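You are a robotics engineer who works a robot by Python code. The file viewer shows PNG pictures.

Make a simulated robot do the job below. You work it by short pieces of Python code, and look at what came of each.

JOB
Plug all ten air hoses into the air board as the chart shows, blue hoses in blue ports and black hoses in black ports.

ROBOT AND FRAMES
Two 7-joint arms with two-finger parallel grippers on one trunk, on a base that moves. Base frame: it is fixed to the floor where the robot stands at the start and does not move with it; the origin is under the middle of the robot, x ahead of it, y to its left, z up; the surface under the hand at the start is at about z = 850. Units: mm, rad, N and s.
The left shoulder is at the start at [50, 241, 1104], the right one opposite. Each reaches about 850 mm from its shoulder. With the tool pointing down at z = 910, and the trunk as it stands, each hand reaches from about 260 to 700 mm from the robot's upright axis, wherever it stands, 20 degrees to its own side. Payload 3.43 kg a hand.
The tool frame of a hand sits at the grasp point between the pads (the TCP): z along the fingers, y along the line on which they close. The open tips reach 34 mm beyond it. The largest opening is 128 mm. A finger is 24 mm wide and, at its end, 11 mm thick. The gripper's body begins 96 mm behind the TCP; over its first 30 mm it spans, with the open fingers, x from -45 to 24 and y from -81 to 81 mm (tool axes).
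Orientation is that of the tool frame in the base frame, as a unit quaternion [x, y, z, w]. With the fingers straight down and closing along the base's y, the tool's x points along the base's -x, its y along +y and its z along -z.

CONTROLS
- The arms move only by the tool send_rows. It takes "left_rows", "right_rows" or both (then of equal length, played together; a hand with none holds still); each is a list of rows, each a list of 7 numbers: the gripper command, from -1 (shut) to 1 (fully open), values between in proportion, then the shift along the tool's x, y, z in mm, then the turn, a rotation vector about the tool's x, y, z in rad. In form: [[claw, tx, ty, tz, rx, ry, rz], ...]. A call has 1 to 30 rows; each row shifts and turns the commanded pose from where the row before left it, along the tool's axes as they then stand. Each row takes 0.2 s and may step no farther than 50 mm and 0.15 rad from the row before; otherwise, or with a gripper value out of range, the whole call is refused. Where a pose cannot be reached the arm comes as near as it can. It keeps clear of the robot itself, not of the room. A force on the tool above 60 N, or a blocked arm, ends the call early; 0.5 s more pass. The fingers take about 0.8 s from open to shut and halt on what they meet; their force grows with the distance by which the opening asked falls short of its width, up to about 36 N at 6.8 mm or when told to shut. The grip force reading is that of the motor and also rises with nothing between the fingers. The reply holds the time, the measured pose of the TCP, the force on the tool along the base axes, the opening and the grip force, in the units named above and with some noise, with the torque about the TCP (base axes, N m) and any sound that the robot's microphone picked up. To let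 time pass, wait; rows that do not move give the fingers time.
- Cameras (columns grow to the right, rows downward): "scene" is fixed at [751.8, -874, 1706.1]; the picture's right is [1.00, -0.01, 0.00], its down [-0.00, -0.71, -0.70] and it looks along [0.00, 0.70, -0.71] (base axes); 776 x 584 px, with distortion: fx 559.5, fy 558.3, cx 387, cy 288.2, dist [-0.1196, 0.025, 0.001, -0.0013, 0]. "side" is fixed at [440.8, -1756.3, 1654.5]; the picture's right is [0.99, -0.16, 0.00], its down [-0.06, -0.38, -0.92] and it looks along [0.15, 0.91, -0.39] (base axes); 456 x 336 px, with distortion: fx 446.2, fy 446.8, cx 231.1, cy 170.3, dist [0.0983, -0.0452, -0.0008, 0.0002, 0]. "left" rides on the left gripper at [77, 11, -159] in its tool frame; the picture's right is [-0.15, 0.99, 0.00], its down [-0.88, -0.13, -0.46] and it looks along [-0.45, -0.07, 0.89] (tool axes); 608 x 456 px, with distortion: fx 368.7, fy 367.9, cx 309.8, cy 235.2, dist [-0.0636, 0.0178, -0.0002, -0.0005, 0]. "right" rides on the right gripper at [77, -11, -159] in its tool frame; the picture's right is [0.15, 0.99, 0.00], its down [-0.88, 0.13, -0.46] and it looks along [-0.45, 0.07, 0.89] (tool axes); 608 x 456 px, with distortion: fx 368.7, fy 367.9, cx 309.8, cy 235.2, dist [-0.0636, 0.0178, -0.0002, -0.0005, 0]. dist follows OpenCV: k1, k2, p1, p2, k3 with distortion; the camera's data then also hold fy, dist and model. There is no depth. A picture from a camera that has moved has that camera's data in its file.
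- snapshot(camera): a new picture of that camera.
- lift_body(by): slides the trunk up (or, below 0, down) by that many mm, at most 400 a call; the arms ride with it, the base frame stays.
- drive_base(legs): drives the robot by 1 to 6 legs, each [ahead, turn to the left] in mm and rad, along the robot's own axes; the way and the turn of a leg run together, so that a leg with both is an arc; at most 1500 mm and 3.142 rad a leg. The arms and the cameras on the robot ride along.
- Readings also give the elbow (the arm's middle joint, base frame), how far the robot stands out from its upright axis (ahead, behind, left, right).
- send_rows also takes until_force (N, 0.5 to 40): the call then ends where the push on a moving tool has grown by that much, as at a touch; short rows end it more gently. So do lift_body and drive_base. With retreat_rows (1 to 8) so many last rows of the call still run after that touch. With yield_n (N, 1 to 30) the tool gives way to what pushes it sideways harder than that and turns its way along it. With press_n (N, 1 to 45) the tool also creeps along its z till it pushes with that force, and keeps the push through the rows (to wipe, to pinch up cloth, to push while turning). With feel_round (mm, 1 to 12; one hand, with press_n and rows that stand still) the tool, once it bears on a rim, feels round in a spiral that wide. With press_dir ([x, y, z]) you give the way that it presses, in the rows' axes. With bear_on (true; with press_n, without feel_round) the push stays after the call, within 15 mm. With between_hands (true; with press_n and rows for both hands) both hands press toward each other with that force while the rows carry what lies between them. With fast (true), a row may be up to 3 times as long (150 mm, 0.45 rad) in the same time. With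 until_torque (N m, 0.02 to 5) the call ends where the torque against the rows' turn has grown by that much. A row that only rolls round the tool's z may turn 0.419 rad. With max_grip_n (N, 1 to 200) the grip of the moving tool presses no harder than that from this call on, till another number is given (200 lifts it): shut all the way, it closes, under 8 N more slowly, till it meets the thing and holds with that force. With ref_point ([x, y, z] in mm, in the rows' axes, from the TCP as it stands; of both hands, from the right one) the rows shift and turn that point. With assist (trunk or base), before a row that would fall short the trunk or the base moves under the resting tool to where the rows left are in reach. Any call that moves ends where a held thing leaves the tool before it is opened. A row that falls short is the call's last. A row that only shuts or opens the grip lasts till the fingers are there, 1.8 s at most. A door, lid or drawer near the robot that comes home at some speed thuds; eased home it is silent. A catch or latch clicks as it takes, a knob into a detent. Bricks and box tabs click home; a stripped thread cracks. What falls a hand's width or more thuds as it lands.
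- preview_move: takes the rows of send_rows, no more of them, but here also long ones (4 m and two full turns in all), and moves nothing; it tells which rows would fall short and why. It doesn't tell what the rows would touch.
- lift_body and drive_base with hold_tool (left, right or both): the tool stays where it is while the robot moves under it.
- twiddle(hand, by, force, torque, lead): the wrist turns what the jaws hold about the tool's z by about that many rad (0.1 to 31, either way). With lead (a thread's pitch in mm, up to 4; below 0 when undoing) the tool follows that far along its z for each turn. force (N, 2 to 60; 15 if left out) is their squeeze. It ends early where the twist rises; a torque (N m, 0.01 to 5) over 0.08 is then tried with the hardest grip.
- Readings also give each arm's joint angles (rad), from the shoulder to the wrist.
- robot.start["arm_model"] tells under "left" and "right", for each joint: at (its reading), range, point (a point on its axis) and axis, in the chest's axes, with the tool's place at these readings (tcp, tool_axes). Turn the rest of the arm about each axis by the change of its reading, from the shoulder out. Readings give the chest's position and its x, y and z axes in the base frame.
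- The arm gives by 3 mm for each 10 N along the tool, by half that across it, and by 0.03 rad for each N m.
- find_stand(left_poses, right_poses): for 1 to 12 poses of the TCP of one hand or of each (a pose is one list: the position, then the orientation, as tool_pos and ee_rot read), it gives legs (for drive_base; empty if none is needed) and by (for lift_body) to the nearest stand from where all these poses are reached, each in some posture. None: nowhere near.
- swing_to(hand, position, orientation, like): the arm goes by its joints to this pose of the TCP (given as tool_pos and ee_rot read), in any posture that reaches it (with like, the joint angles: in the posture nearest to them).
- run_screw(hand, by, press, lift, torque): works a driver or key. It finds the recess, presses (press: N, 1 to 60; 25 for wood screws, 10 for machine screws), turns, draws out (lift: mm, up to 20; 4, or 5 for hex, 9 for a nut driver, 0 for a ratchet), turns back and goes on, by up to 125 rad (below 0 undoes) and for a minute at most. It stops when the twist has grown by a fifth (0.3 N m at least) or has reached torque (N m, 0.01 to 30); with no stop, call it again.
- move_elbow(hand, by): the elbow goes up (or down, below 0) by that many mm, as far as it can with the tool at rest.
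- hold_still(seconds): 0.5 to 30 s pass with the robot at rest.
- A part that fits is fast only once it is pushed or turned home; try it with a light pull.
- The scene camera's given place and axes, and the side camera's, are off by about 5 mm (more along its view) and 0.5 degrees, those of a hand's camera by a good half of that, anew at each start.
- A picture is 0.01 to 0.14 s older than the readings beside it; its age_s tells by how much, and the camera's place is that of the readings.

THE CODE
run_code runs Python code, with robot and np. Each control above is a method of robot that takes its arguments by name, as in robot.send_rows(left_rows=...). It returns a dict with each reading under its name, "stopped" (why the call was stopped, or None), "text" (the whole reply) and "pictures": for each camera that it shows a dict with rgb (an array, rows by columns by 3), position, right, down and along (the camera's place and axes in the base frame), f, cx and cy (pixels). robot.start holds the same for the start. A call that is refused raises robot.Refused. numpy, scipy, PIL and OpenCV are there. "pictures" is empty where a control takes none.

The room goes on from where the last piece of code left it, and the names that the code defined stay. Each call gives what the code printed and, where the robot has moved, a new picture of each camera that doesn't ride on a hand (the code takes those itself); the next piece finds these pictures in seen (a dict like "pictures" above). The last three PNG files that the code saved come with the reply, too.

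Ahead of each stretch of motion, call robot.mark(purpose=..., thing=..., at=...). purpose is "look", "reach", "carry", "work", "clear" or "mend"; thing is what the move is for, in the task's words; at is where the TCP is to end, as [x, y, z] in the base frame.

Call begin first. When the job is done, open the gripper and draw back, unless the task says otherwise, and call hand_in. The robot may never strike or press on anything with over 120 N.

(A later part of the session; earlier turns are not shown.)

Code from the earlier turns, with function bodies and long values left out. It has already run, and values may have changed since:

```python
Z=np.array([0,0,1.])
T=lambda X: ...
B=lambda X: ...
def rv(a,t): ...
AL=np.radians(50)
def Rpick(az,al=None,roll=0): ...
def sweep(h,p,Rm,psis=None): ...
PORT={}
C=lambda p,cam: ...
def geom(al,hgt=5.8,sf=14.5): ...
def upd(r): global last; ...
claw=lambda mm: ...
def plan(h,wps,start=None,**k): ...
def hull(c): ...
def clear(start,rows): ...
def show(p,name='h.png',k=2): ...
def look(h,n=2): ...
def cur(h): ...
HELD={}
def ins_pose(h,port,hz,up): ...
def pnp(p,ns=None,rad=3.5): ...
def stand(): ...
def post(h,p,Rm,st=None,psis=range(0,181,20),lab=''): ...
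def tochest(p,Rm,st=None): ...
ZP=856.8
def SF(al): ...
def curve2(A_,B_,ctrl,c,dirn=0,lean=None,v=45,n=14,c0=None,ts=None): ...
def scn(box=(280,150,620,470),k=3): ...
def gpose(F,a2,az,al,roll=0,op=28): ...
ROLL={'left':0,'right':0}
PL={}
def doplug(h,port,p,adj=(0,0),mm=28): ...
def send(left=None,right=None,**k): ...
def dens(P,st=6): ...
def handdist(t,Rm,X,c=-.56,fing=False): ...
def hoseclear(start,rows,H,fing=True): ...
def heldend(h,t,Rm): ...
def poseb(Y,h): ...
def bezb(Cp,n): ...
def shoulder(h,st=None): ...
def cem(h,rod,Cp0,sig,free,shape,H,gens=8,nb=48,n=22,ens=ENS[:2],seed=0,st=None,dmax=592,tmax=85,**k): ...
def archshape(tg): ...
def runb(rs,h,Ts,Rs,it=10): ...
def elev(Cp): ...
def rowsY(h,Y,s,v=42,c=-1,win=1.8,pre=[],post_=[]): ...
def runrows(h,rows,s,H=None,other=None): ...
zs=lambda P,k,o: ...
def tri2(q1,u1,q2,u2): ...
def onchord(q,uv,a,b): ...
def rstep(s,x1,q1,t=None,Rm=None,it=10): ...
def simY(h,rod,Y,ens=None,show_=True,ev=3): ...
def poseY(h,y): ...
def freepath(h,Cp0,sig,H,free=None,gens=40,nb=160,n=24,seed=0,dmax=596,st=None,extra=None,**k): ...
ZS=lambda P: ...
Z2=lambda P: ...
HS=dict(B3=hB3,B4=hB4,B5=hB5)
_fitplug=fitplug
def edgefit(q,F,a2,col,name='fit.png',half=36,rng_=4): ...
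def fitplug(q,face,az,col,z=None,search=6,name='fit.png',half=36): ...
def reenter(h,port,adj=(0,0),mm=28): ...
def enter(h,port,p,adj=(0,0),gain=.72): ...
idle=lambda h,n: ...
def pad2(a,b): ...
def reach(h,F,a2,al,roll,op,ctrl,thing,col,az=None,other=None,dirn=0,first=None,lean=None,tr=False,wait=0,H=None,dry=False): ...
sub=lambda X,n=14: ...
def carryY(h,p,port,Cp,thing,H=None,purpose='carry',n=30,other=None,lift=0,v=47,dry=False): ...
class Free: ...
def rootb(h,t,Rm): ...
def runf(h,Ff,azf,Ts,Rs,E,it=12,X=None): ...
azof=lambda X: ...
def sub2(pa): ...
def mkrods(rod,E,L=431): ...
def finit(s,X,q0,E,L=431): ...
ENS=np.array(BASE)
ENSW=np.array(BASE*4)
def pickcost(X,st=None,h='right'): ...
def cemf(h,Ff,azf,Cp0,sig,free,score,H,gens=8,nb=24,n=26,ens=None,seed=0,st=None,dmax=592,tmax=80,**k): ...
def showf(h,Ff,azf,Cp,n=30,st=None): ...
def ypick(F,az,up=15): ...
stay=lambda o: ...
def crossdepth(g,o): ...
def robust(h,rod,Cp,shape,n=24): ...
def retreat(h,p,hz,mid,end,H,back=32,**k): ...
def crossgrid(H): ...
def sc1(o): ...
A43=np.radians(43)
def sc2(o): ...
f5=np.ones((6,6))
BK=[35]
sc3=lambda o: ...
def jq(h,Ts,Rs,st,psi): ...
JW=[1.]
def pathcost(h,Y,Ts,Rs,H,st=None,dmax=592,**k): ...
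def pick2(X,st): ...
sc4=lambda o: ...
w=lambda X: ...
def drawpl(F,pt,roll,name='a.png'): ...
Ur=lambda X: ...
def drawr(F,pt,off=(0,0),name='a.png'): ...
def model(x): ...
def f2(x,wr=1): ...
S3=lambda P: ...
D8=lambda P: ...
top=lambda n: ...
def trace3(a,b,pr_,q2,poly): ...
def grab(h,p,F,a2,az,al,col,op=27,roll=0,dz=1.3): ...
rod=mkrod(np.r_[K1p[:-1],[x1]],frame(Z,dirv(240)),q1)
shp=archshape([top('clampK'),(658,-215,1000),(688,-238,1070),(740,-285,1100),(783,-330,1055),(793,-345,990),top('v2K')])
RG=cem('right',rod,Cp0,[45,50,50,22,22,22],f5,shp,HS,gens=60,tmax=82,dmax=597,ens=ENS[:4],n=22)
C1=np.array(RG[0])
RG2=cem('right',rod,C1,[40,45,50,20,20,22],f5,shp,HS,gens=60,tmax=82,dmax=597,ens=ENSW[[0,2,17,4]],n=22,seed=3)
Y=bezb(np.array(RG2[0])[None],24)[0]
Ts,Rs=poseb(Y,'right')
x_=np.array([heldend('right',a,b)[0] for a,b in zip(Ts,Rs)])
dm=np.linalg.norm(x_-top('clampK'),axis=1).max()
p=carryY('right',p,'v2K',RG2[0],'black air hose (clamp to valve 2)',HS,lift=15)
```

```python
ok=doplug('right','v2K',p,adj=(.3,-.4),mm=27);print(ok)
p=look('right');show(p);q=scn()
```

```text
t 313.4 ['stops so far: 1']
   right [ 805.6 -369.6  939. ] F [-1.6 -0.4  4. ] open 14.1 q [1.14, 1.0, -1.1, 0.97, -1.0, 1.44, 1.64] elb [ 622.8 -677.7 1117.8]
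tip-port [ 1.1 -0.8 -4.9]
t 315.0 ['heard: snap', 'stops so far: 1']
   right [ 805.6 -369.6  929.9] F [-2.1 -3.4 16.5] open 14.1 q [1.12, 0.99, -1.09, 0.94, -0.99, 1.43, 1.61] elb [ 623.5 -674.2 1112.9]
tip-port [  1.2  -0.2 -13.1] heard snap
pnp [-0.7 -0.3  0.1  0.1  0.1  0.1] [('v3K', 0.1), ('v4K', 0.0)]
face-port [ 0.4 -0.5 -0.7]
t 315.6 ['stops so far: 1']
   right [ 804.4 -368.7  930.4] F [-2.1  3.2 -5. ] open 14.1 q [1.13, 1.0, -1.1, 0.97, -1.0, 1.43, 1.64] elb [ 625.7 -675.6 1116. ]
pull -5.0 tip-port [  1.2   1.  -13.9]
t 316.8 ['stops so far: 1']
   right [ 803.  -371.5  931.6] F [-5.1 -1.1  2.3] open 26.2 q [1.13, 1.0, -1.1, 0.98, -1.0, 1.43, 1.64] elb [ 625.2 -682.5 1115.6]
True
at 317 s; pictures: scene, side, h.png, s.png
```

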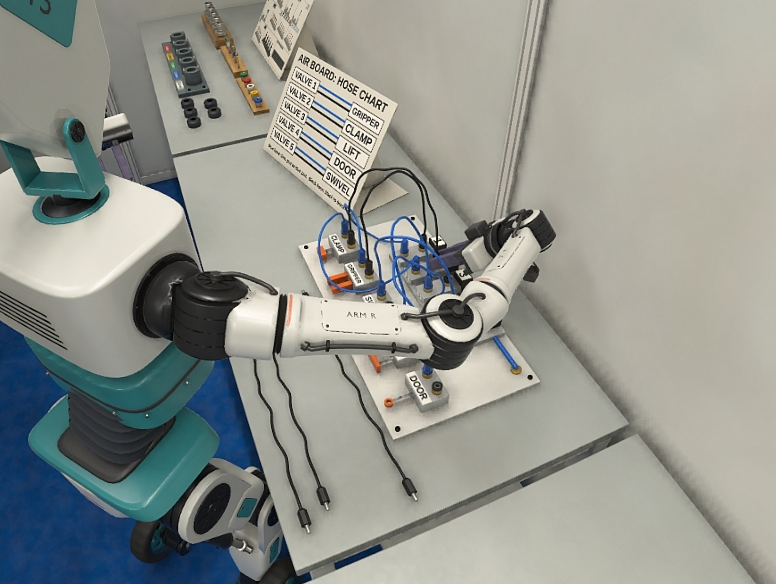

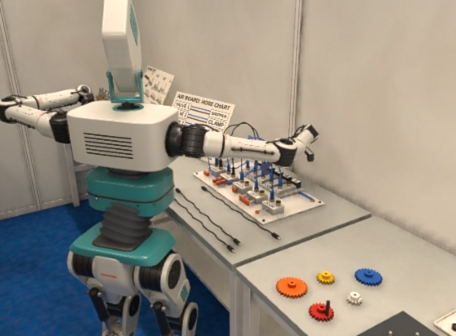

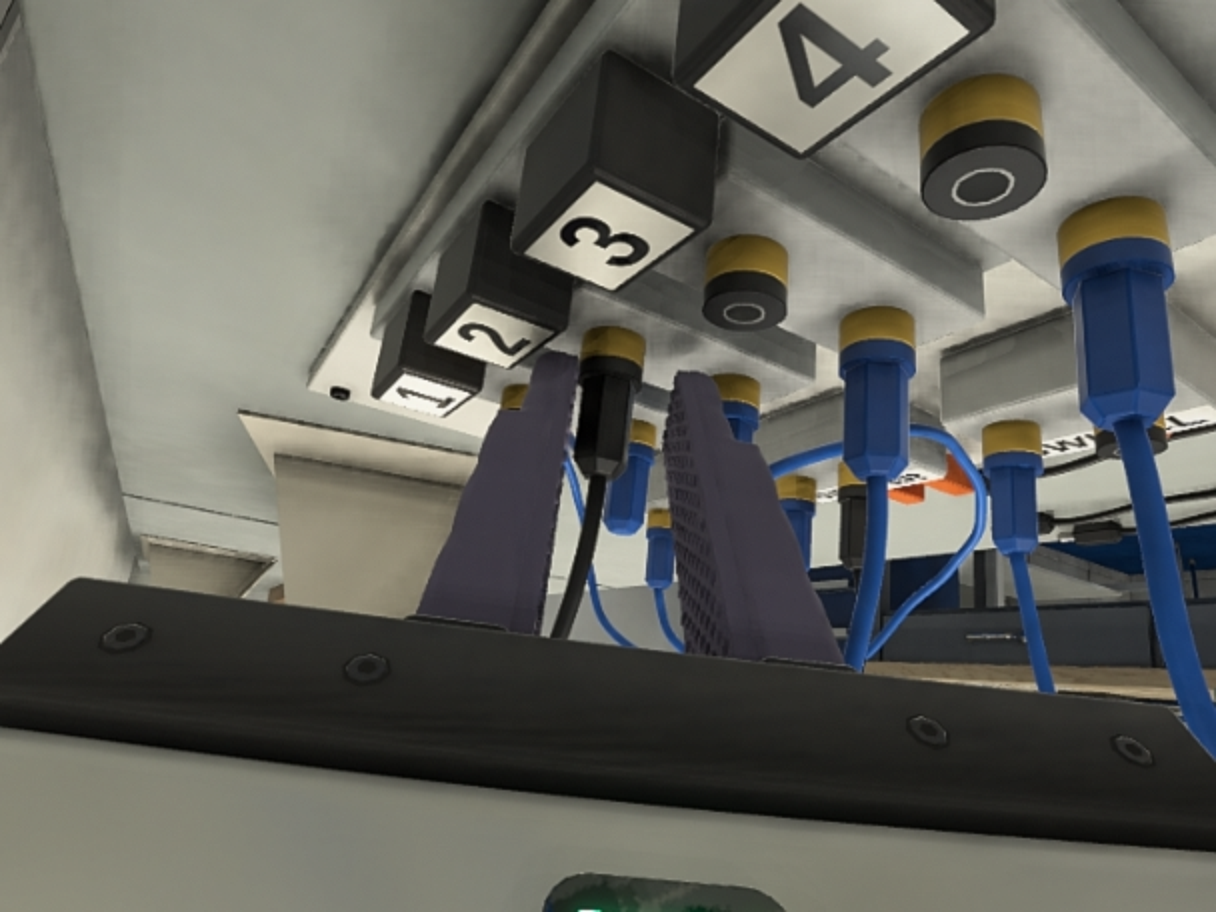

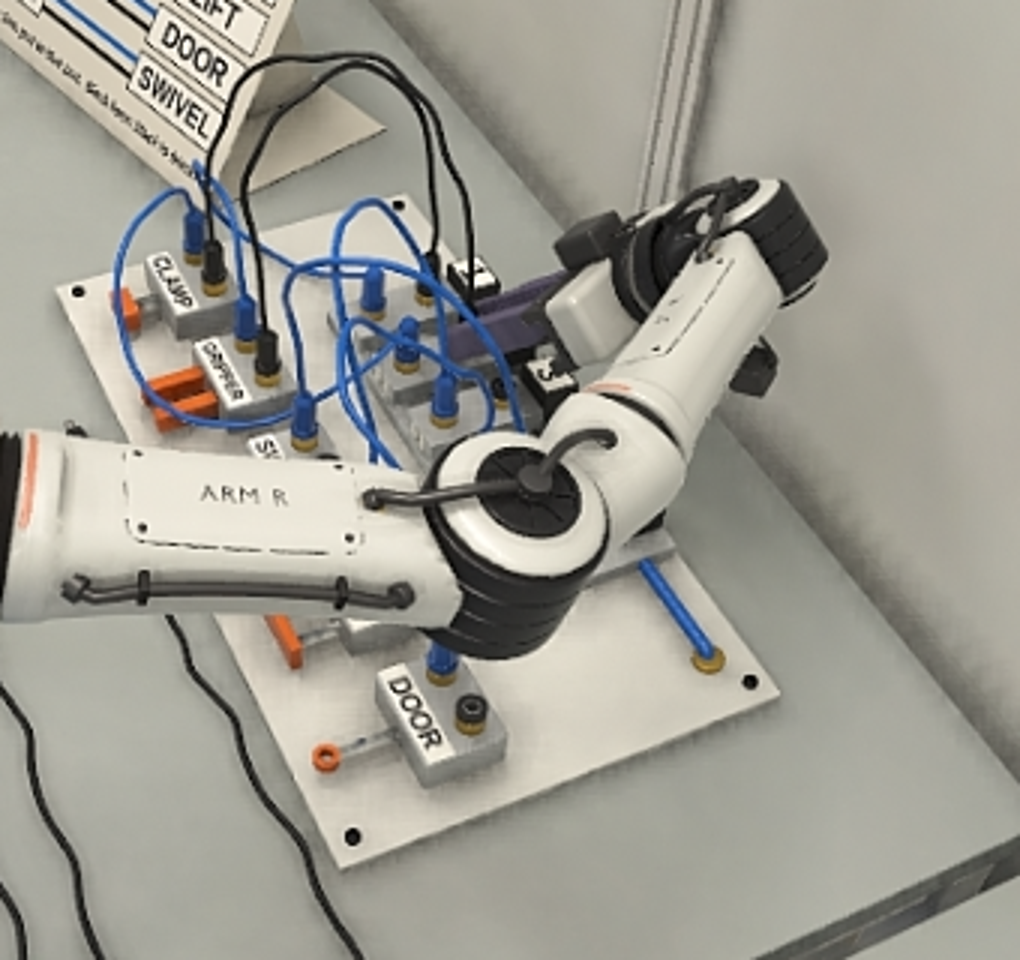

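```python
HS['K1']=dens([top('clampK'),[654,-212,969],[660,-211,1008],[669,-214,1045],[684,-223,1080],[709,-242,1105],[738,-269,1112],[763,-293,1094],[780,-314,1065],[789,-331,1031],[793,-342,994],top('v2K')])
RE_={'K4':(539,-773),'K3':(408,-733),'K2':(368,-755)};st=stand()
def best(h,t_,R_,stn):
    o=sweep(h,*tochest(t_,R_,stn),np.radians(np.arange(-20,200,10)))
    if not o:return None
    a=max(o,key=lambda a:a[1]);return a[0],round(a[1],2),np.round(a[2],1).tolist(),np.round(rv(Z,stn[2])@a[3]+[stn[0],stn[1],stn[3]]).astype(int).tolist(),(min(b[0] for b in o),max(b[0] for b in o))
for yaw in (39,29,15,0,-15,-30):
    stn=(st[0],st[1],np.radians(yaw),st[3]);print('yaw',yaw)
    for k,F_ in RE_.items():
        for h in ('right','left'):
            b=best(h,*gpose(np.r_[F_,ZP],270,270,A43),stn)
            if b:print('  ',k,h,b)
```

```text
yaw 39
   K4 right (110, np.float64(0.06), [1.1, 1.7, -1.7, 2.5, 1.1, -1.9, -0.0], [511, -846, 1195], (-20, 170))
yaw 29
   K4 right (120, np.float64(0.16), [-1.0, 1.9, 0.3, 2.4, 1.2, -1.7, 0.1], [536, -822, 1235], (-20, 160))
yaw 15
   K4 right (110, np.float64(0.17), [1.7, 1.0, -2.2, 2.2, 1.3, -1.8, -0.1], [501, -843, 1198], (-20, 140))
   K3 right (100, np.float64(0.02), [1.5, 0.8, -2.1, 2.5, 1.4, -1.9, 0.5], [528, -799, 1154], (100, 120))
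   K3 left (60, np.float64(0.07), [1.0, -0.3, -1.6, 1.5, -2.1, 1.0, -0.0], [389, -242, 1024], (20, 90))
   K2 left (50, np.float64(0.01), [0.8, -0.4, -1.6, 1.6, -2.3, 1.1, 0.0], [362, -268, 995], (40, 60))
yaw 0
   K4 right (120, np.float64(0.3), [1.8, 0.5, -2.3, 1.9, 1.4, -1.7, -0.2], [468, -815, 1230], (-20, 140))
   K4 left (70, np.float64(0.15), [1.2, -0.2, -1.5, 1.1, -1.8, 0.8, -0.3], [465, -290, 1070], (30, 120))
   K3 right (120, np.float64(0.21), [1.8, 0.3, -2.3, 2.3, 1.5, -1.7, 0.3], [486, -769, 1236], (100, 140))
   K3 left (60, np.float64(0.3), [1.0, -0.1, -1.5, 1.7, -2.3, 1.0, 0.2], [447, -246, 1014], (0, 130))
   K2 right (110, np.float64(0.07), [1.6, 0.5, -2.3, 2.4, 1.4, -1.8, 0.4], [475, -807, 1195], (100, 140))
   K2 left (60, np.float64(0.21), [1.0, -0.2, -1.6, 1.7, 0.8, -1.0, -2.8], [440, -274, 1014], (0, 110))
yaw -15
   K4 right (120, np.float64(0.33), [1.7, 0.2, -2.2, 1.7, 1.4, -1.7, -0.4], [414, -800, 1219], (100, 150))
   K4 left (80, np.float64(0.5), [1.3, 0.1, -1.6, 1.5, -2.0, 0.7, 0.1], [541, -282, 1087], (0, 150))
   K3 right (120, np.float64(0.32), [1.8, 0.1, -2.2, 2.1, 1.5, -1.7, 0.1], [419, -782, 1234], (100, 160))
   K3 left (80, np.float64(0.53), [1.2, 0.1, -1.7, 1.9, 0.7, -0.9, -2.5], [540, -272, 1079], (-10, 150))
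   K2 right (120, np.float64(0.25), [1.8, 0.2, -2.3, 2.3, 1.5, -1.7, 0.2], [412, -799, 1236], (100, 150))
   K2 left (70, np.float64(0.42), [1.1, 0.0, -1.6, 1.9, 0.6, -1.0, -2.5], [516, -301, 1042], (-10, 140))
yaw -30
   K4 right (120, np.float64(0.27), [1.7, -0.1, -2.1, 1.4, 1.4, -1.7, -0.6], [359, -770, 1204], (0, 150))
   K4 left (90, np.float64(0.72), [1.3, 0.4, -1.7, 1.7, -2.1, 0.7, 0.5], [607, -295, 1118], (-10, 140))
   K3 right (120, np.float64(0.3), [1.7, -0.1, -2.1, 1.9, 1.5, -1.7, -0.1], [353, -780, 1229], (100, 150))
   K3 left (60, np.float64(0.39), [0.9, 0.4, -1.4, 2.1, 0.5, -1.2, -2.5], [553, -284, 999], (-20, 160))
   K2 right (120, np.float64(0.31), [1.8, -0.0, -2.2, 2.1, 1.4, -1.7, -0.0], [342, -803, 1234], (-20, 150))
   K2 left (50, np.float64(0.43), [0.8, 0.2, -1.4, 2.1, 0.4, -1.3, -2.6], [518, -318, 967], (-20, 150))
at 317 s; pictures: none, as the robot has not moved
```

```python
Fn,ptn,_=geom(AL,6.7,SF(AL));HELD['left']=(Fn,ptn,AL);ROLL['left']=0
for yaw in (-20,-30):
  stn=(st[0],st[1],np.radians(yaw),st[3]);print('yaw',yaw)
  for port in ('swivelK','liftK','doorK'):
    for hz in (180,200,215,230,245,260):
        t_,R_=ins_pose('left',port,hz,-13);b=best('left',t_,R_,stn);hd={k:handdist(t_,R_,X,-.6,True) for k,X in HS.items()};k=min(hd,key=lambda k:hd[k][0])
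        print('  ',port,hz,k,round(hd[k][0]),hd[k][1],'d %.0f'%np.linalg.norm(t_-236*R_[:,2]-shoulder('left',stn)),b and (b[0],float(b[1]),b[2],b[3]))
```

```text
yaw -20
   swivelK 180 B1 9 f1 d 292 (90, 0.24, [1.4, 0.7, -1.7, 2.3, 0.7, -1.7, 1.9], [568, -138, 1148])
   swivelK 200 B1 14 f1 d 342 (120, 0.41, [1.9, 0.3, -2.2, 2.1, 1.2, -1.5, 2.5], [571, -240, 1272])
   swivelK 215 B4 10 body d 386 (120, 0.38, [1.9, 0.2, -2.1, 1.9, 1.3, -1.6, 2.6], [570, -270, 1265])
   swivelK 230 B4 -4 neck d 431 (130, 0.33, [1.9, 0.1, -2.2, 1.7, -1.6, 1.6, -0.4], [554, -310, 1286])
   swivelK 245 B4 -20 neck d 474 (130, 0.33, [1.9, 0.1, -2.2, 1.5, -1.4, 1.6, -0.4], [554, -326, 1272])
   swivelK 260 B4 -22 neck d 514 (130, 0.29, [1.8, 0.0, -2.2, 1.3, -1.3, 1.7, -0.3], [554, -338, 1255])
   liftK 180 B5 9 f1 d 370 (110, 0.48, [1.7, 0.3, -2.0, 2.0, 1.0, -1.5, 2.2], [577, -268, 1230])
   liftK 200 B5 14 f1 d 425 (120, 0.45, [1.8, 0.1, -2.1, 1.7, 1.3, -1.6, 2.4], [556, -331, 1257])
   liftK 215 B4 7 low d 471 (120, 0.36, [1.8, -0.0, -2.1, 1.5, 1.4, -1.6, 2.5], [547, -359, 1246])
   liftK 230 B4 0 low d 515 (120, 0.27, [1.8, -0.1, -2.1, 1.3, 1.5, -1.7, 2.6], [536, -384, 1231])
   liftK 245 B4 -8 f2 d 557 (120, 0.18, [1.7, -0.2, -2.1, 1.0, 1.6, -1.8, 2.6], [524, -406, 1212])
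   liftK 260 B4 -1 low d 593 (120, 0.08, [1.6, -0.3, -2.1, 0.6, 1.7, -1.9, 2.6], [505, -432, 1187])
   doorK 180 B4 9 f1 d 458 (100, 0.4, [1.6, 0.0, -1.8, 1.6, 0.9, -1.6, 2.0], [558, -349, 1184])
   doorK 200 B4 14 f1 d 516 (100, 0.22, [1.6, -0.2, -1.8, 1.3, 1.0, -1.7, 2.1], [530, -399, 1177])
   doorK 215 B4 18 f1 d 562 (90, 0.08, [1.5, -0.3, -1.7, 0.9, 0.9, -1.9, 2.2], [502, -432, 1149])
   doorK 230 B4 24 f1 d 605 None
   doorK 245 B4 28 f1 d 645 None
   doorK 260 B4 31 f1 d 678 None
yaw -30
   swivelK 180 B1 9 f1 d 251 (-10, 0.09, [0.1, -0.2, -0.2, 2.4, -0.6, -1.9, 0.3], [311, -324, 883])
   swivelK 200 B1 14 f1 d 301 (110, 0.27, [1.8, 0.6, -2.1, 2.2, 1.1, -1.7, 2.5], [613, -238, 1236])
   swivelK 215 B4 10 body d 346 (120, 0.36, [1.9, 0.4, -2.2, 2.1, -1.8, 1.6, -0.4], [604, -285, 1272])
   swivelK 230 B4 -4 neck d 390 (120, 0.31, [1.9, 0.4, -2.2, 1.9, -1.7, 1.7, -0.3], [603, -304, 1264])
   swivelK 245 B4 -20 neck d 433 (120, 0.26, [1.8, 0.4, -2.2, 1.7, -1.5, 1.7, -0.2], [603, -317, 1255])
   swivelK 260 B4 -22 neck d 472 (130, 0.26, [1.9, 0.3, -2.3, 1.5, -1.3, 1.7, -0.2], [591, -341, 1273])
   liftK 180 B5 9 f1 d 330 (110, 0.38, [1.8, 0.5, -2.0, 2.1, 1.0, -1.6, 2.3], [612, -286, 1234])
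   liftK 200 B5 14 f1 d 387 (120, 0.41, [1.9, 0.2, -2.1, 1.9, 1.3, -1.6, 2.5], [591, -348, 1265])
   liftK 215 B4 7 low d 432 (120, 0.34, [1.8, 0.2, -2.1, 1.7, 1.4, -1.7, 2.6], [584, -373, 1256])
   liftK 230 B4 0 low d 476 (130, 0.34, [1.9, 0.0, -2.2, 1.5, -1.5, 1.6, -0.4], [563, -405, 1271])
   liftK 245 B4 -8 f2 d 517 (130, 0.3, [1.8, -0.0, -2.2, 1.3, -1.3, 1.7, -0.4], [559, -419, 1253])
   liftK 260 B4 -1 low d 552 (130, 0.22, [1.8, -0.1, -2.2, 1.0, -1.2, 1.8, -0.3], [556, -431, 1233])
   doorK 180 B4 9 f1 d 421 (120, 0.48, [1.8, 0.1, -2.1, 1.8, 1.2, -1.4, 2.2], [577, -386, 1258])
   doorK 200 B4 14 f1 d 479 (120, 0.37, [1.8, -0.0, -2.1, 1.5, 1.3, -1.6, 2.4], [556, -427, 1243])
   doorK 215 B4 18 f1 d 525 (120, 0.27, [1.7, -0.1, -2.1, 1.2, 1.5, -1.7, 2.4], [539, -454, 1227])
   doorK 230 B4 24 f1 d 568 (120, 0.16, [1.7, -0.2, -2.1, 0.9, 1.6, -1.8, 2.5], [517, -479, 1206])
   doorK 245 B4 28 f1 d 606 (90, 0.01, [1.4, -0.4, -1.6, 0.4, 1.1, -2.0, 2.4], [479, -508, 1150])
   doorK 260 B4 31 f1 d 639 None
at 317 s; pictures: none, as the robot has not moved
```

```python
stL=(st[0],st[1],np.radians(-28),st[3]);stR=(st[0],st[1],np.radians(27),st[3]);JW[0]=1;BK[0]=35
def pk3(X,umax=540):
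    az=azof(X);az=np.where(az<-90,az+360,az);rl=lambda x:np.maximum(x,0);wu=X[:,-1,0]-211*np.cos(np.radians(az))
    return pickcost(X,stR)+rl(380-X[:,-1,0])*1+rl(wu-umax)*.4
scA=lambda o:pk3(o[:,-1])+np.maximum(o[:,:,3:9,0].max((1,2))-640,0)*.4
F4=PL['K4l'][0];yA=ypick(np.r_[RE_['K4'],ZP],270)
CA=np.array([yA,[520,-780,980,262,15,0],[500,-680,1040,245,45,10],[540,-520,1040,225,75,15],[610,-430,980,212,90,5],np.r_[PORT['swivelK']+Z*12,208,90,0]])
showf('left',F4,92,CA,st=stR)
RA=cemf('left',F4,92,CA,[45,60,45,20,20,20],f5,scA,HS,gens=40,tmax=75,n=26,ens=ENS[:3],seed=1,st=stL)
showf('left',F4,92,RA[0],st=stR);print(np.round(bezb(RA[0][None],8)[0]).astype(int).tolist())
```

```text
loose plug [(478, -287, -171), (509, -256, -163), (505, -252, -171), (524, -214, 179), (537, -252, -163), (514, -292, -170), (530, -240, -172), (524, -250, -169), (518, -216, 172), (498, -281, -157)] pick [44, 66, 47, 52, 99, 45, 70, 64, 34, 57]
hose [[665, -414, 968], [686, -391, 992], [709, -358, 999], [723, -324, 989], [727, -293, 968], [715, -266, 942], [691, -247, 915], [658, -238, 893], [621, -237, 877], [582, -242, 865], [544, -247, 860]]
gens 40 cost 14 {'rows': 14.0, 'free': 0.1}
[[539, -786, 872, 270, 0, 0], [629, -757, 987, 244, -9, 55], [541, -759, 1013, 286, 53, 35], [612, -408, 909, 264, 114, 25], [537, -486, 987, 255, 102, 28], [653, -422, 914, 208, 90, 0]]
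loose plug [(489, -197, 73), (531, -151, 67), (468, -98, 125), (509, -82, 111), (574, -202, 40), (500, -126, 111), (557, -67, 79), (508, -81, 117), (510, -76, 104), (523, -237, 51)] pick [8, 12, 0, 0, 34, 0, 4, 0, 0, 23]
hose [[654, -411, 968], [648, -380, 987], [635, -344, 982], [619, -318, 958], [601, -300, 931], [583, -283, 903], [566, -263, 879], [553, -235, 860], [538, -202, 851], [526, -170, 851], [519, -137, 856]]
loose plug [(489, -197, 73), (531, -151, 67), (468, -98, 125), (509, -82, 111), (574, -202, 40), (500, -126, 111), (557, -67, 79), (508, -81, 117), (510, -76, 104), (523, -237, 51)] pick [8, 12, 0, 0, 34, 0, 4, 0, 0, 23]
hose [[654, -411, 968], [648, -380, 987], [635, -344, 982], [619, -318, 958], [601, -300, 931], [583, -283, 903], [566, -263, 879], [553, -235, 860], [538, -202, 851], [526, -170, 851], [519, -137, 856]]
[[539, -786, 872, 270, 0, 0], [573, -767, 929, 262, 4, 24], [581, -729, 959, 263, 22, 34], [581, -669, 968, 265, 46, 35], [580, -597, 965, 264, 70, 32], [580, -529, 958, 259, 87, 27], [586, -479, 951, 249, 96, 22], [604, -450, 942, 232, 96, 13], [653, -422, 914, 208, 90, 0]]
at 317 s; pictures: none, as the robot has not moved
```

```python
scB=lambda o:pk3(o[:,-1])+np.maximum(o[:,:,3:,0].max((1,2))-635,0)*.4+np.maximum(o[:,-1,-1,0]-520,0)*.4+np.abs(azof(o[:,-1])-105)*.15
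CB=np.array([yA,[520,-720,1080,268,5,0],[470,-380,1180,262,40,10],[520,-330,1050,245,80,20],[590,-440,980,220,95,10],np.r_[PORT['swivelK']+Z*12,208,90,0]])
showf('left',F4,92,CB,st=stR)
RB=cemf('left',F4,92,CB,[45,70,55,20,20,20],f5,scB,HS,gens=40,tmax=78,n=26,ens=ENSW[[0,1,2,4,9]],seed=2,st=stL)
print(np.round(bezb(RB[0][None],8)[0]).astype(int).tolist())
```

```text
loose plug [(480, -243, 165), (527, -115, 153), (503, -150, 155), (541, -130, 150), (537, -206, -176), (512, -252, -176), (564, -87, 137), (530, -156, 166), (566, -91, 132), (501, -214, -177)] pick [28, 24, 22, 23, 95, 42, 13, 46, 5, 44]
hose [[664, -413, 968], [684, -387, 990], [699, -352, 993], [705, -317, 979], [702, -286, 956], [693, -258, 930], [681, -233, 907], [657, -211, 889], [623, -190, 873], [589, -176, 862], [555, -163, 860]]
gens 36 cost 22 {'rows': 13.8, 'free': 8.2}
[[539, -786, 872, 270, 0, 0], [675, -763, 993, 264, 17, 50], [550, -377, 1001, 263, 54, 46], [511, -330, 1014, 295, 91, 8], [520, -452, 956, 252, 111, 29], [653, -422, 914, 208, 90, 0]]
loose plug [(447, -115, 107), (490, -81, 102), (459, -83, 127), (497, -63, 114), (537, -114, 72), (467, -117, 133), (513, -70, 98), (497, -65, 121), (499, -62, 111), (498, -137, 75)] pick [0, 0, 1, 0, 9, 6, 0, 0, 0, 6]
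hose [[655, -408, 967], [648, -374, 983], [635, -337, 974], [619, -308, 953], [604, -286, 928], [587, -265, 901], [570, -242, 877], [551, -215, 860], [532, -179, 851], [516, -141, 851], [503, -107, 856]]
[[539, -786, 872, 270, 0, 0], [590, -728, 932, 267, 13, 23], [593, -624, 967, 268, 31, 33], [575, -522, 986, 270, 50, 34], [555, -448, 990, 270, 68, 30], [545, -413, 983, 266, 84, 24], [554, -411, 966, 254, 94, 19], [588, -423, 941, 234, 97, 12], [653, -422, 914, 208, 90, 0]]
at 317 s; pictures: none, as the robot has not moved
```

```python
scC=lambda o:pk3(o[:,-1],535)+np.maximum(o[:,:,3:,0].max((1,2))-635,0)*.4+np.abs(azof(o[:,-1])-108)*.15
F3=PL['K3l'][0];yC=ypick(np.r_[RE_['K3'],ZP],270)
CC=np.array([yC,[480,-740,990,265,15,40],[520,-560,1000,262,55,40],[520,-480,1010,280,90,10],[540,-550,960,245,105,25],np.r_[PORT['liftK']+Z*12,212,90,0]])
RC=cemf('left',F3,90,CC,[45,60,45,20,20,20],f5,scC,HS,gens=40,tmax=40,n=26,ens=ENSW[[0,1,2,4]],seed=2,st=stL)
showf('left',F3,90,RC[0],st=stR);print(np.round(bezb(RC[0][None],8)[0]).astype(int).tolist())
F2k=PL['K2l'][0];yD=ypick(np.r_[RE_['K2'],ZP],270)
CD=np.array([yD,[400,-800,980,262,10,30],[480,-760,1000,250,50,35],[540,-680,1010,255,85,15],[580,-660,960,235,100,15],np.r_[PORT['doorK']+Z*12,215,90,0]])
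RD=cemf('left',F2k,91,CD,[45,60,45,20,20,20],f5,scC,HS,gens=40,tmax=40,n=26,ens=ENSW[[0,1,2,4]],seed=2,st=stL)
showf('left',F2k,91,RD[0],st=stR);print(np.round(bezb(RD[0][None],8)[0]).astype(int).tolist())
```

```text
gens 24 cost 41 {'rows': 13.3, 'chest': 10.3, 'q5': 15.0, 'free': 1.9}
[[408, -746, 872, 270, 0, 0], [596, -718, 986, 273, 44, 39], [542, -651, 906, 284, 91, 54], [435, -512, 1067, 299, 39, -2], [424, -575, 950, 280, 103, 74], [652, -526, 914, 212, 90, 0]]
loose plug [(390, -235, 125), (416, -219, 116), (425, -198, 123), (445, -190, 118), (448, -233, 98), (419, -224, 115), (436, -212, 108), (430, -206, 118), (441, -193, 117), (404, -237, 114)] pick [0, 0, 0, 0, 0, 0, 0, 0, 0, 0]
hose [[647, -513, 968], [625, -484, 984], [599, -457, 977], [574, -436, 957], [551, -417, 931], [530, -398, 904], [509, -375, 879], [489, -347, 861], [471, -313, 852], [459, -277, 851], [442, -242, 856]]
loose plug [(390, -235, 125), (416, -219, 116), (425, -198, 123), (445, -190, 118), (448, -233, 98), (419, -224, 115), (436, -212, 108), (430, -206, 118), (441, -193, 117), (404, -237, 114)] pick [0, 0, 0, 0, 0, 0, 0, 0, 0, 0]
hose [[647, -513, 968], [625, -484, 984], [599, -457, 977], [574, -436, 957], [551, -417, 931], [530, -398, 904], [509, -375, 879], [489, -347, 861], [471, -313, 852], [459, -277, 851], [442, -242, 856]]
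[[408, -746, 872, 270, 0, 0], [491, -722, 920, 273, 26, 20], [521, -687, 944, 278, 46, 31], [516, -645, 962, 282, 59, 34], [498, -605, 975, 284, 66, 34], [484, -575, 979, 280, 73, 34], [494, -556, 969, 269, 81, 34], [544, -545, 943, 247, 90, 28], [652, -526, 914, 212, 90, 0]]
gens 23 cost 110 {'rows': 12.6, 'chest': 76.9, 'q5': 14.5, 'free': 6.1}
[[368, -768, 872, 270, 0, 0], [438, -754, 976, 240, 5, 33], [534, -738, 844, 336, 56, 48], [583, -606, 971, 241, 82, 14], [568, -530, 938, 258, 102, 63], [652, -630, 914, 215, 90, 0]]
loose plug [(391, -315, 124), (413, -303, 123), (417, -302, 132), (431, -292, 128), (426, -293, 119), (415, -301, 123), (426, -292, 119), (432, -294, 130), (428, -292, 125), (401, -311, 124)] pick [0, 0, 5, 3, 0, 0, 0, 4, 0, 0]
hose [[644, -612, 966], [625, -579, 975], [605, -548, 964], [587, -521, 943], [569, -496, 920], [549, -471, 897], [528, -444, 877], [505, -415, 862], [483, -383, 854], [462, -351, 853], [438, -321, 856]]
loose plug [(391, -315, 124), (413, -303, 123), (417, -302, 132), (431, -292, 128), (426, -293, 119), (415, -301, 123), (426, -292, 119), (432, -294, 130), (428, -292, 125), (401, -311, 124)] pick [0, 0, 5, 3, 0, 0, 0, 4, 0, 0]
hose [[644, -612, 966], [625, -579, 975], [605, -548, 964], [587, -521, 943], [569, -496, 920], [549, -471, 897], [528, -444, 877], [505, -415, 862], [483, -383, 854], [462, -351, 853], [438, -321, 856]]
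[[368, -768, 872, 270, 0, 0], [415, -757, 909, 266, 9, 17], [462, -737, 916, 273, 25, 28], [504, -705, 917, 277, 44, 33], [538, -664, 922, 274, 63, 34], [564, -624, 929, 263, 78, 35], [587, -596, 933, 250, 89, 33], [612, -593, 928, 235, 93, 25], [652, -630, 914, 215, 90, 0]]
at 317 s; pictures: none, as the robot has not moved
```

```python
for yaw in (-18,-23,-28):
    stn=(st[0],st[1],np.radians(yaw),st[3]);print('yaw',yaw)
    for k,az_ in (('K4',270),('K3',270),('K2',270),('K2',276)):
        t_,R_=gpose(np.r_[RE_[k],ZP],270,az_,AL);print('  ',k,az_,[np.round(jq('left',t_[None],R_[None],stn,ps)[0][0,[1,4,5,6]],2).tolist() for ps in (60,90,120)])
    for port,hz in (('swivelK',208),('liftK',212),('doorK',205),('doorK',215)):
        t_,R_=ins_pose('left',port,hz,0);print('  ',port,hz,[np.round(jq('left',t_[None],R_[None],stn,ps)[0][0,[1,4,5,6]],2).tolist() for ps in (60,90,120)])
```

```text
yaw -18
   K4 270 [[0.19, -2.17, 0.8, -0.01], [0.21, -2.06, 0.48, 0.31], [0.07, -2.38, 0.17, 1.03]]
   K3 270 [[0.25, -2.6, 0.94, 0.5], [0.2, -2.68, 0.72, 1.02], [-0.0, -2.98, 0.58, 1.73]]
   K2 270 [[0.13, -2.69, 0.99, 0.64], [0.06, -2.74, 0.81, 1.15], [-0.14, -2.93, 0.67, 1.78]]
   K2 276 [[0.09, -2.81, 1.08, 0.8], [0.01, -2.8, 0.93, 1.3], [-0.2, -2.89, 0.8, 1.86]]
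   swivelK 208 [[0.33, -2.71, 2.27, -1.24], [0.39, -2.2, 1.99, -0.84], [0.26, -1.88, 1.59, -0.64]]
   liftK 212 [[-0.0, -2.7, 2.22, -1.17], [0.04, -2.16, 1.98, -0.85], [-0.06, -1.75, 1.64, -0.71]]
   doorK 205 [[-0.29, -2.76, 2.03, -1.3], [-0.26, -2.23, 1.85, -1.06], [-0.33, -1.77, 1.6, -0.94]]
   doorK 215 [[-0.4, -2.74, 2.02, -1.2], [-0.37, -2.19, 1.88, -1.01], [-0.43, -1.7, 1.67, -0.93]]
yaw -23
   K4 270 [[0.3, -2.23, 0.82, 0.06], [0.32, -2.18, 0.5, 0.44], [0.17, -2.62, 0.22, 1.28]]
   K3 270 [[0.33, -2.66, 0.97, 0.56], [0.28, -2.74, 0.77, 1.1], [0.07, -3.01, 0.65, 1.78]]
   K2 270 [[0.2, -2.75, 1.03, 0.7], [0.13, -2.79, 0.86, 1.22], [-0.08, -2.95, 0.74, 1.83]]
   K2 276 [[0.16, -2.86, 1.12, 0.86], [0.08, -2.84, 0.99, 1.36], [-0.14, -2.91, 0.87, 1.9]]
   swivelK 208 [[0.43, -2.69, 2.31, -1.2], [0.5, -2.19, 2.02, -0.78], [0.36, -1.87, 1.61, -0.58]]
   liftK 212 [[0.1, -2.68, 2.27, -1.12], [0.15, -2.14, 2.01, -0.78], [0.04, -1.74, 1.65, -0.64]]
   doorK 205 [[-0.17, -2.74, 2.09, -1.25], [-0.14, -2.2, 1.9, -0.99], [-0.22, -1.76, 1.62, -0.86]]
   doorK 215 [[-0.26, -2.72, 2.1, -1.15], [-0.23, -2.17, 1.93, -0.93], [-0.3, -1.69, 1.69, -0.83]]
yaw -28
   K4 270 [[0.4, -2.29, 0.84, 0.13], [0.44, -2.29, 0.53, 0.55], [0.28, -2.77, 0.27, 1.43]]
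   K3 270 [[0.41, -2.71, 1.0, 0.62], [0.37, -2.81, 0.83, 1.16], [0.14, -3.03, 0.72, 1.82]]
   K2 270 [[0.28, -2.8, 1.07, 0.76], [0.2, -2.84, 0.92, 1.28], [-0.02, -2.97, 0.81, 1.87]]
   K2 276 [[0.23, -2.9, 1.17, 0.92], [0.14, -2.88, 1.05, 1.41], [-0.08, -2.92, 0.94, 1.95]]
   swivelK 208 [[0.52, -2.67, 2.36, -1.15], [0.61, -2.17, 2.04, -0.72], [0.45, -1.87, 1.62, -0.52]]
   liftK 212 [[0.2, -2.66, 2.32, -1.07], [0.26, -2.11, 2.04, -0.72], [0.15, -1.73, 1.66, -0.57]]
   doorK 205 [[-0.06, -2.72, 2.15, -1.2], [-0.02, -2.18, 1.94, -0.92], [-0.11, -1.75, 1.63, -0.79]]
   doorK 215 [[-0.14, -2.69, 2.17, -1.1], [-0.1, -2.14, 1.97, -0.85], [-0.18, -1.67, 1.7, -0.75]]
at 317 s; pictures: none, as the robot has not moved
```

```python
st=stand();c0=np.array([st[0],st[1],0]);dyaw=np.radians(-21)-st[2];Rz=rv(Z,-dyaw)
RL=(c0+Rz@(np.array([505,-570,1030.])-c0),Rz@Rpick(270,np.radians(47)));print(RL[0])
JW[0]=0
rowsR=retreat('right',p,-64,[[835,-410,1020,-60,75,0],[790,-400,1150,-35,50,0]],[715,-370,1195,-10,36,0],HS,back=34)
sL=cur('left');rowsL=plan('left',curve2(sL,RL,[(320,-80,1030)],claw(28)),start=sL,win=1.8);clear(sL,rowsL);hoseclear(sL,rowsL,HS)
a_,b_=pad2(rowsL,rowsR);print(len(a_),robot.preview_move(left_rows=a_,right_rows=b_)['text'])
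tR,RR=poseY('right',[715,-370,1195,-10,36,0]);post('right',tR,RR,psis=(60,80,100,120))
for h,(t_,R_) in (('left',RL),('right',(tR,RR))):
    o=[]
    for a in np.linspace(0,dyaw,13):
        Ra=rv(Z,a);t2=c0+Ra@(t_-c0);R2=Ra@R_;o.append((round(min(handdist(t2,R2,X,-.56,True)[0] for X in HS.values())),round((t2+hull(-.5)@R2.T)[:,0].max())))
    print(h,o,t2)
```

```text
[ 439.9 -187.9 1030. ]
cost 12 {'wall': 4.9, 'q6': 0.9, 'rows': 6.3, 'smooth': 0.2} [[802, -370, 919, -63, 90, 0], [789, -412, 1004, -46, 73, 7], [753, -392, 1099, -28, 54, 4], [715, -370, 1195, -10, 36, 0]]
max u 939 min z 903.6 chart 207
hose clearance {'B3': (68, 'f1', 1), 'B4': (47, 'body', 1), 'B5': (20, 'f1', 4), 'K5': (48, 'f2', 1), 'B2': (19, 'f1', 1), 'B1': (57, 'body', 1), 'K1': (9, 'f2', 1)}
max u 481 min z 998.0 chart 265
hose clearance {'B3': (171, 'f2', 10), 'B4': (307, 'f1', 10), 'B5': (283, 'f1', 10), 'K5': (205, 'f2', 10), 'B2': (115, 'f2', 10), 'B1': (243, 'f1', 10), 'K1': (176, 'f2', 10)}
13 every row is in reach
 right d 498
   psi 100 m 0.08 [2.38, 0.72, -1.87, 1.37, -1.16, 1.92, 1.47] elb [ 589.6 -627.7 1358.8]
   psi 100 m 0.08 [-0.76, 2.42, 1.27, 1.37, -1.16, 1.92, 1.47] elb [ 589.6 -627.7 1358.8]
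   psi 120 m 0.27 [2.62, 0.61, -2.3, 1.37, -0.92, 1.73, 1.35] elb [ 549.9 -629.3 1405.9]
   psi 120 m 0.04 [-0.52, 2.53, 0.85, 1.37, -0.92, 1.73, 1.35] elb [ 549.9 -629.3 1405.9]
left [(115, 482), (88, 503), (69, 521), (56, 536), (56, 549), (68, 558), (70, 564), (69, 567), (73, 568), (68, 572), (58, 574), (60, 572), (54, 567)] [ 505. -570. 1030.]
right [(108, 784), (107, 789), (106, 788), (110, 783), (123, 773), (151, 758), (166, 738), (186, 714), (213, 685), (245, 652), (280, 616), (318, 577), (356, 540)] [ 477.1 -882.2 1240.8]
at 317 s; pictures: scene, side
```

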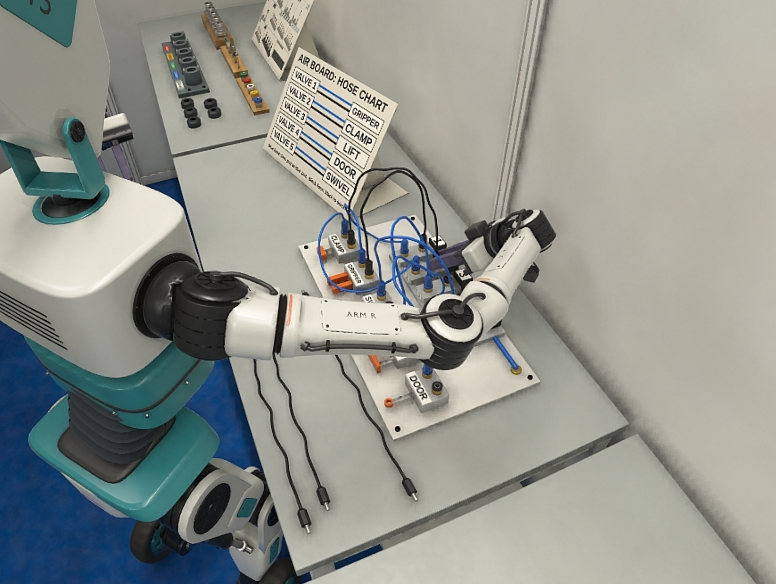

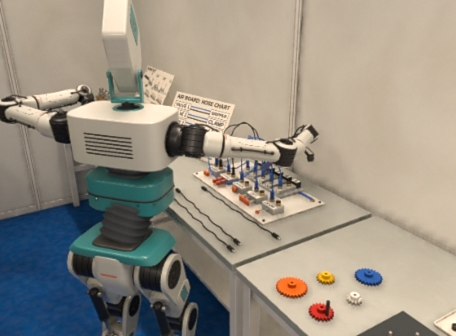

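```python
robot.mark(purpose='clear',thing='black air hose (clamp to valve 2)',at=B(tR).tolist())
r=send(left=a_,right=b_)
print('elbows',T(r['left_elbow']),T(r['right_elbow']))
pr=look('right',6);show(pr,'h.png')
if not r['stopped'] and T(r['right_elbow'])[2]>1200:
    robot.mark(purpose='reach',thing='black air hose (swivel)',at=B(gpose(np.r_[RE_['K4'],ZP],270,270,AL)[0]).tolist())
    r=upd(robot.drive_base(legs=[[0,float(dyaw)]]));print(r['stopped'],stand(),np.degrees(stand()[2]))
    pl=look('left',6);show(pl,'a.png');q=scn()
```

```text
t 320.0 ['stops so far: 1']
   left [ 439.4 -186.1 1030.2] F [-0.5  0.3 -0.2] open 27.3 q [1.84, 0.83, -1.83, 2.3, -1.76, 0.62, 0.39] elb [  65.3   87.2 1240.2]
   right [ 700.6 -366.4 1243.5] F [ 0.2 -1.1  1.1] open 26.9 q [2.31, 0.73, -1.76, 1.35, -1.22, 1.98, 1.48] elb [ 596.7 -619.7 1347.3]
elbows [  65.3   87.2 1240.2] [ 596.7 -619.7 1347.3]
None (np.float64(143.40172744637496), np.float64(-434.5495996608392), np.float64(-0.3991455800511351), np.float64(1184.0)) -22.869357148231188
at 323 s; pictures: scene, side, h.png, a.png, s.png
```

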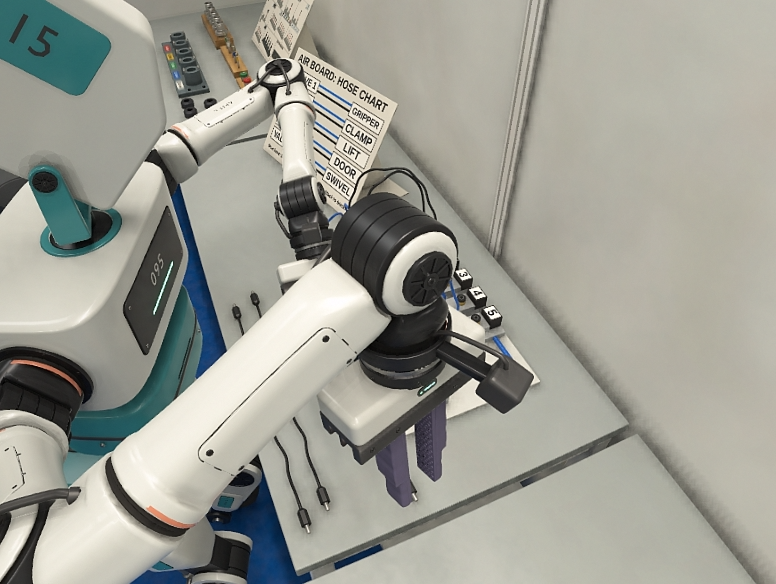

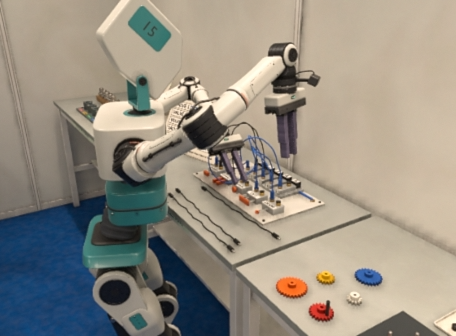

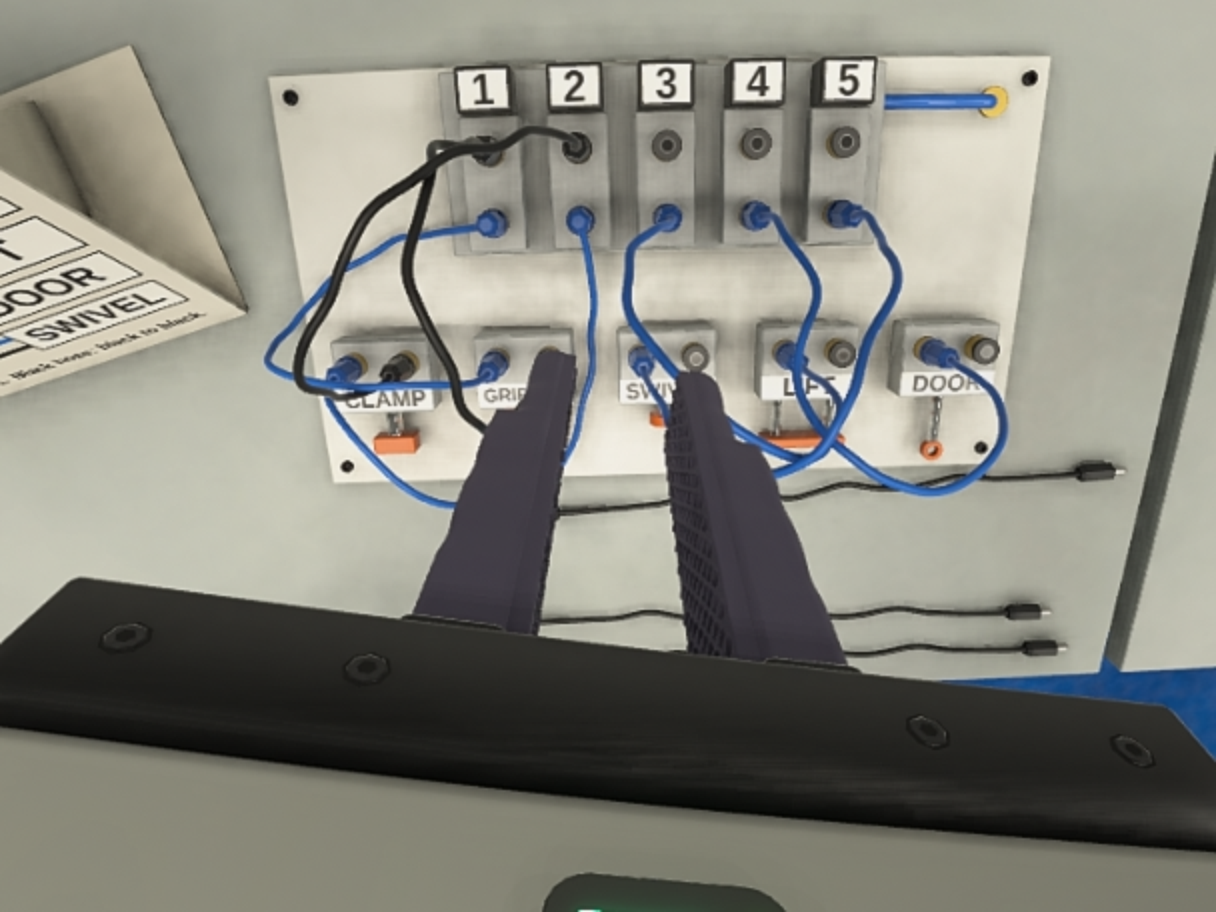

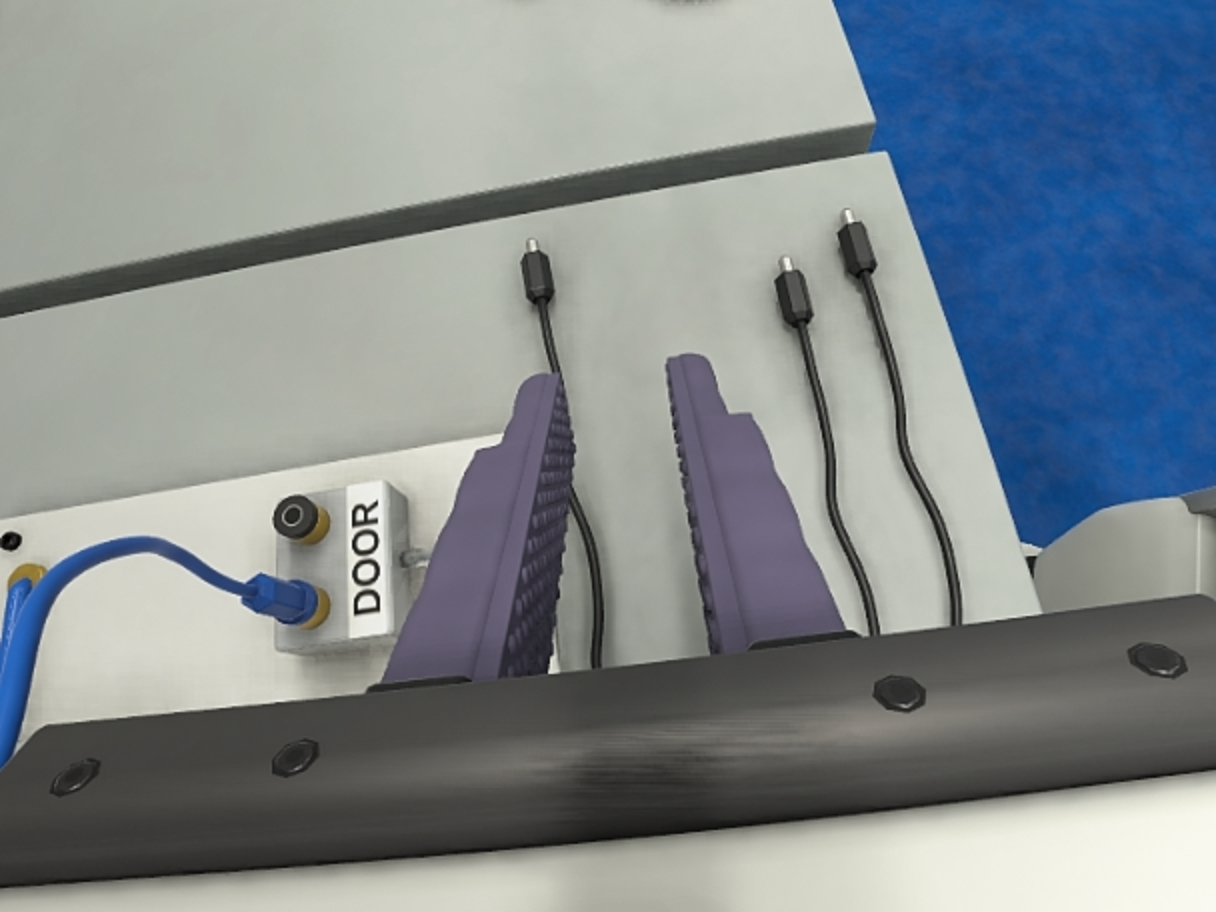

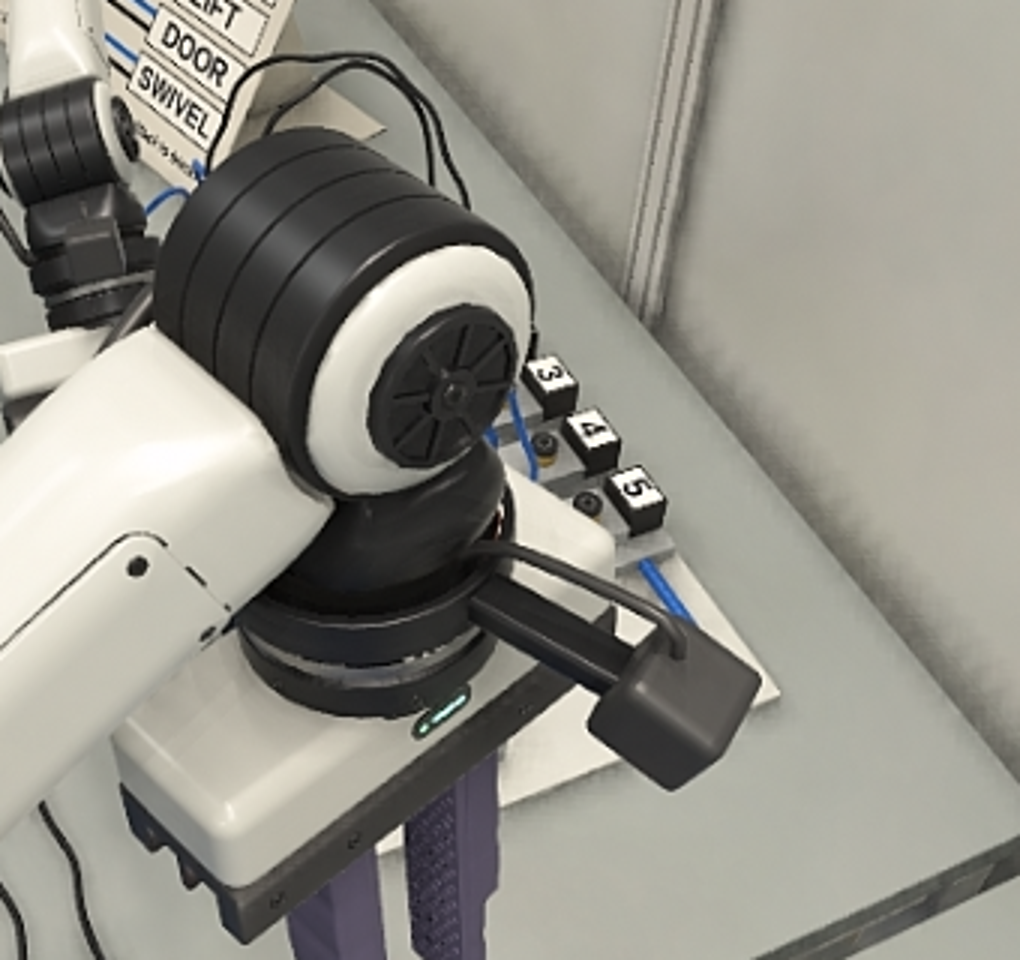

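```python
pl=pnp(pl,['doorK']);ql=C(pl,'left')
for k in RE_:
    PL[k+'r']=_fitplug(ql,np.r_[RE_[k],ZP],270,'K',half=22,search=10,name=None);PL[k+'r']=edgefit(ql,*PL[k+'r'],'K',None,22)
F,a2=PL['K4r']
reach('left',F,a2,AL,0,28,[(515,-700,970)],'x','K',H=HS,tr=True,dry=True)
```

```text
pnp [-0.7  0.7 -0.6  0.3  0.5  0.2] [('doorK', 0.1)]
plug face [ 539.4 -771.7  856.8] az 273.4 score 345
edge fit [ 539.3 -773.   856.8] az 272.8 score 0.82
plug face [ 407.3 -731.3  856.8] az 266.8 score 398
edge fit [ 407.1 -732.7  856.8] az 268.1 score 0.77
plug face [ 368.5 -753.2  856.8] az 265.4 score 387
edge fit [ 368.4 -755.1  856.8] az 268.2 score 0.74
max u 596 min z 876.2 chart 295
d 437
   2 tip [ 506.4 -640.3  991.5] wrist [ 510.8 -441.5 1174.2]
   4 tip [ 520.5 -702.7  953.8] wrist [ 517.9 -500.1 1132.2]
   6 tip [ 536.1 -752.4  906.4] wrist [ 527.  -546.3 1080.7]
   8 tip [ 538.7 -759.4  885.4] wrist [ 528.6 -552.8 1059. ]
hose clearance {'B3': (246, 'wrist', 1), 'B4': (31, 'wrist', 7), 'B5': (72, 'body', 2), 'K5': (187, 'wrist', 1), 'B2': (212, 'wrist', 8), 'B1': (72, 'body', 1), 'K1': (220, 'wrist', 1)}
9 rows: every row is in reach
at 323 s; pictures: scene, side
```

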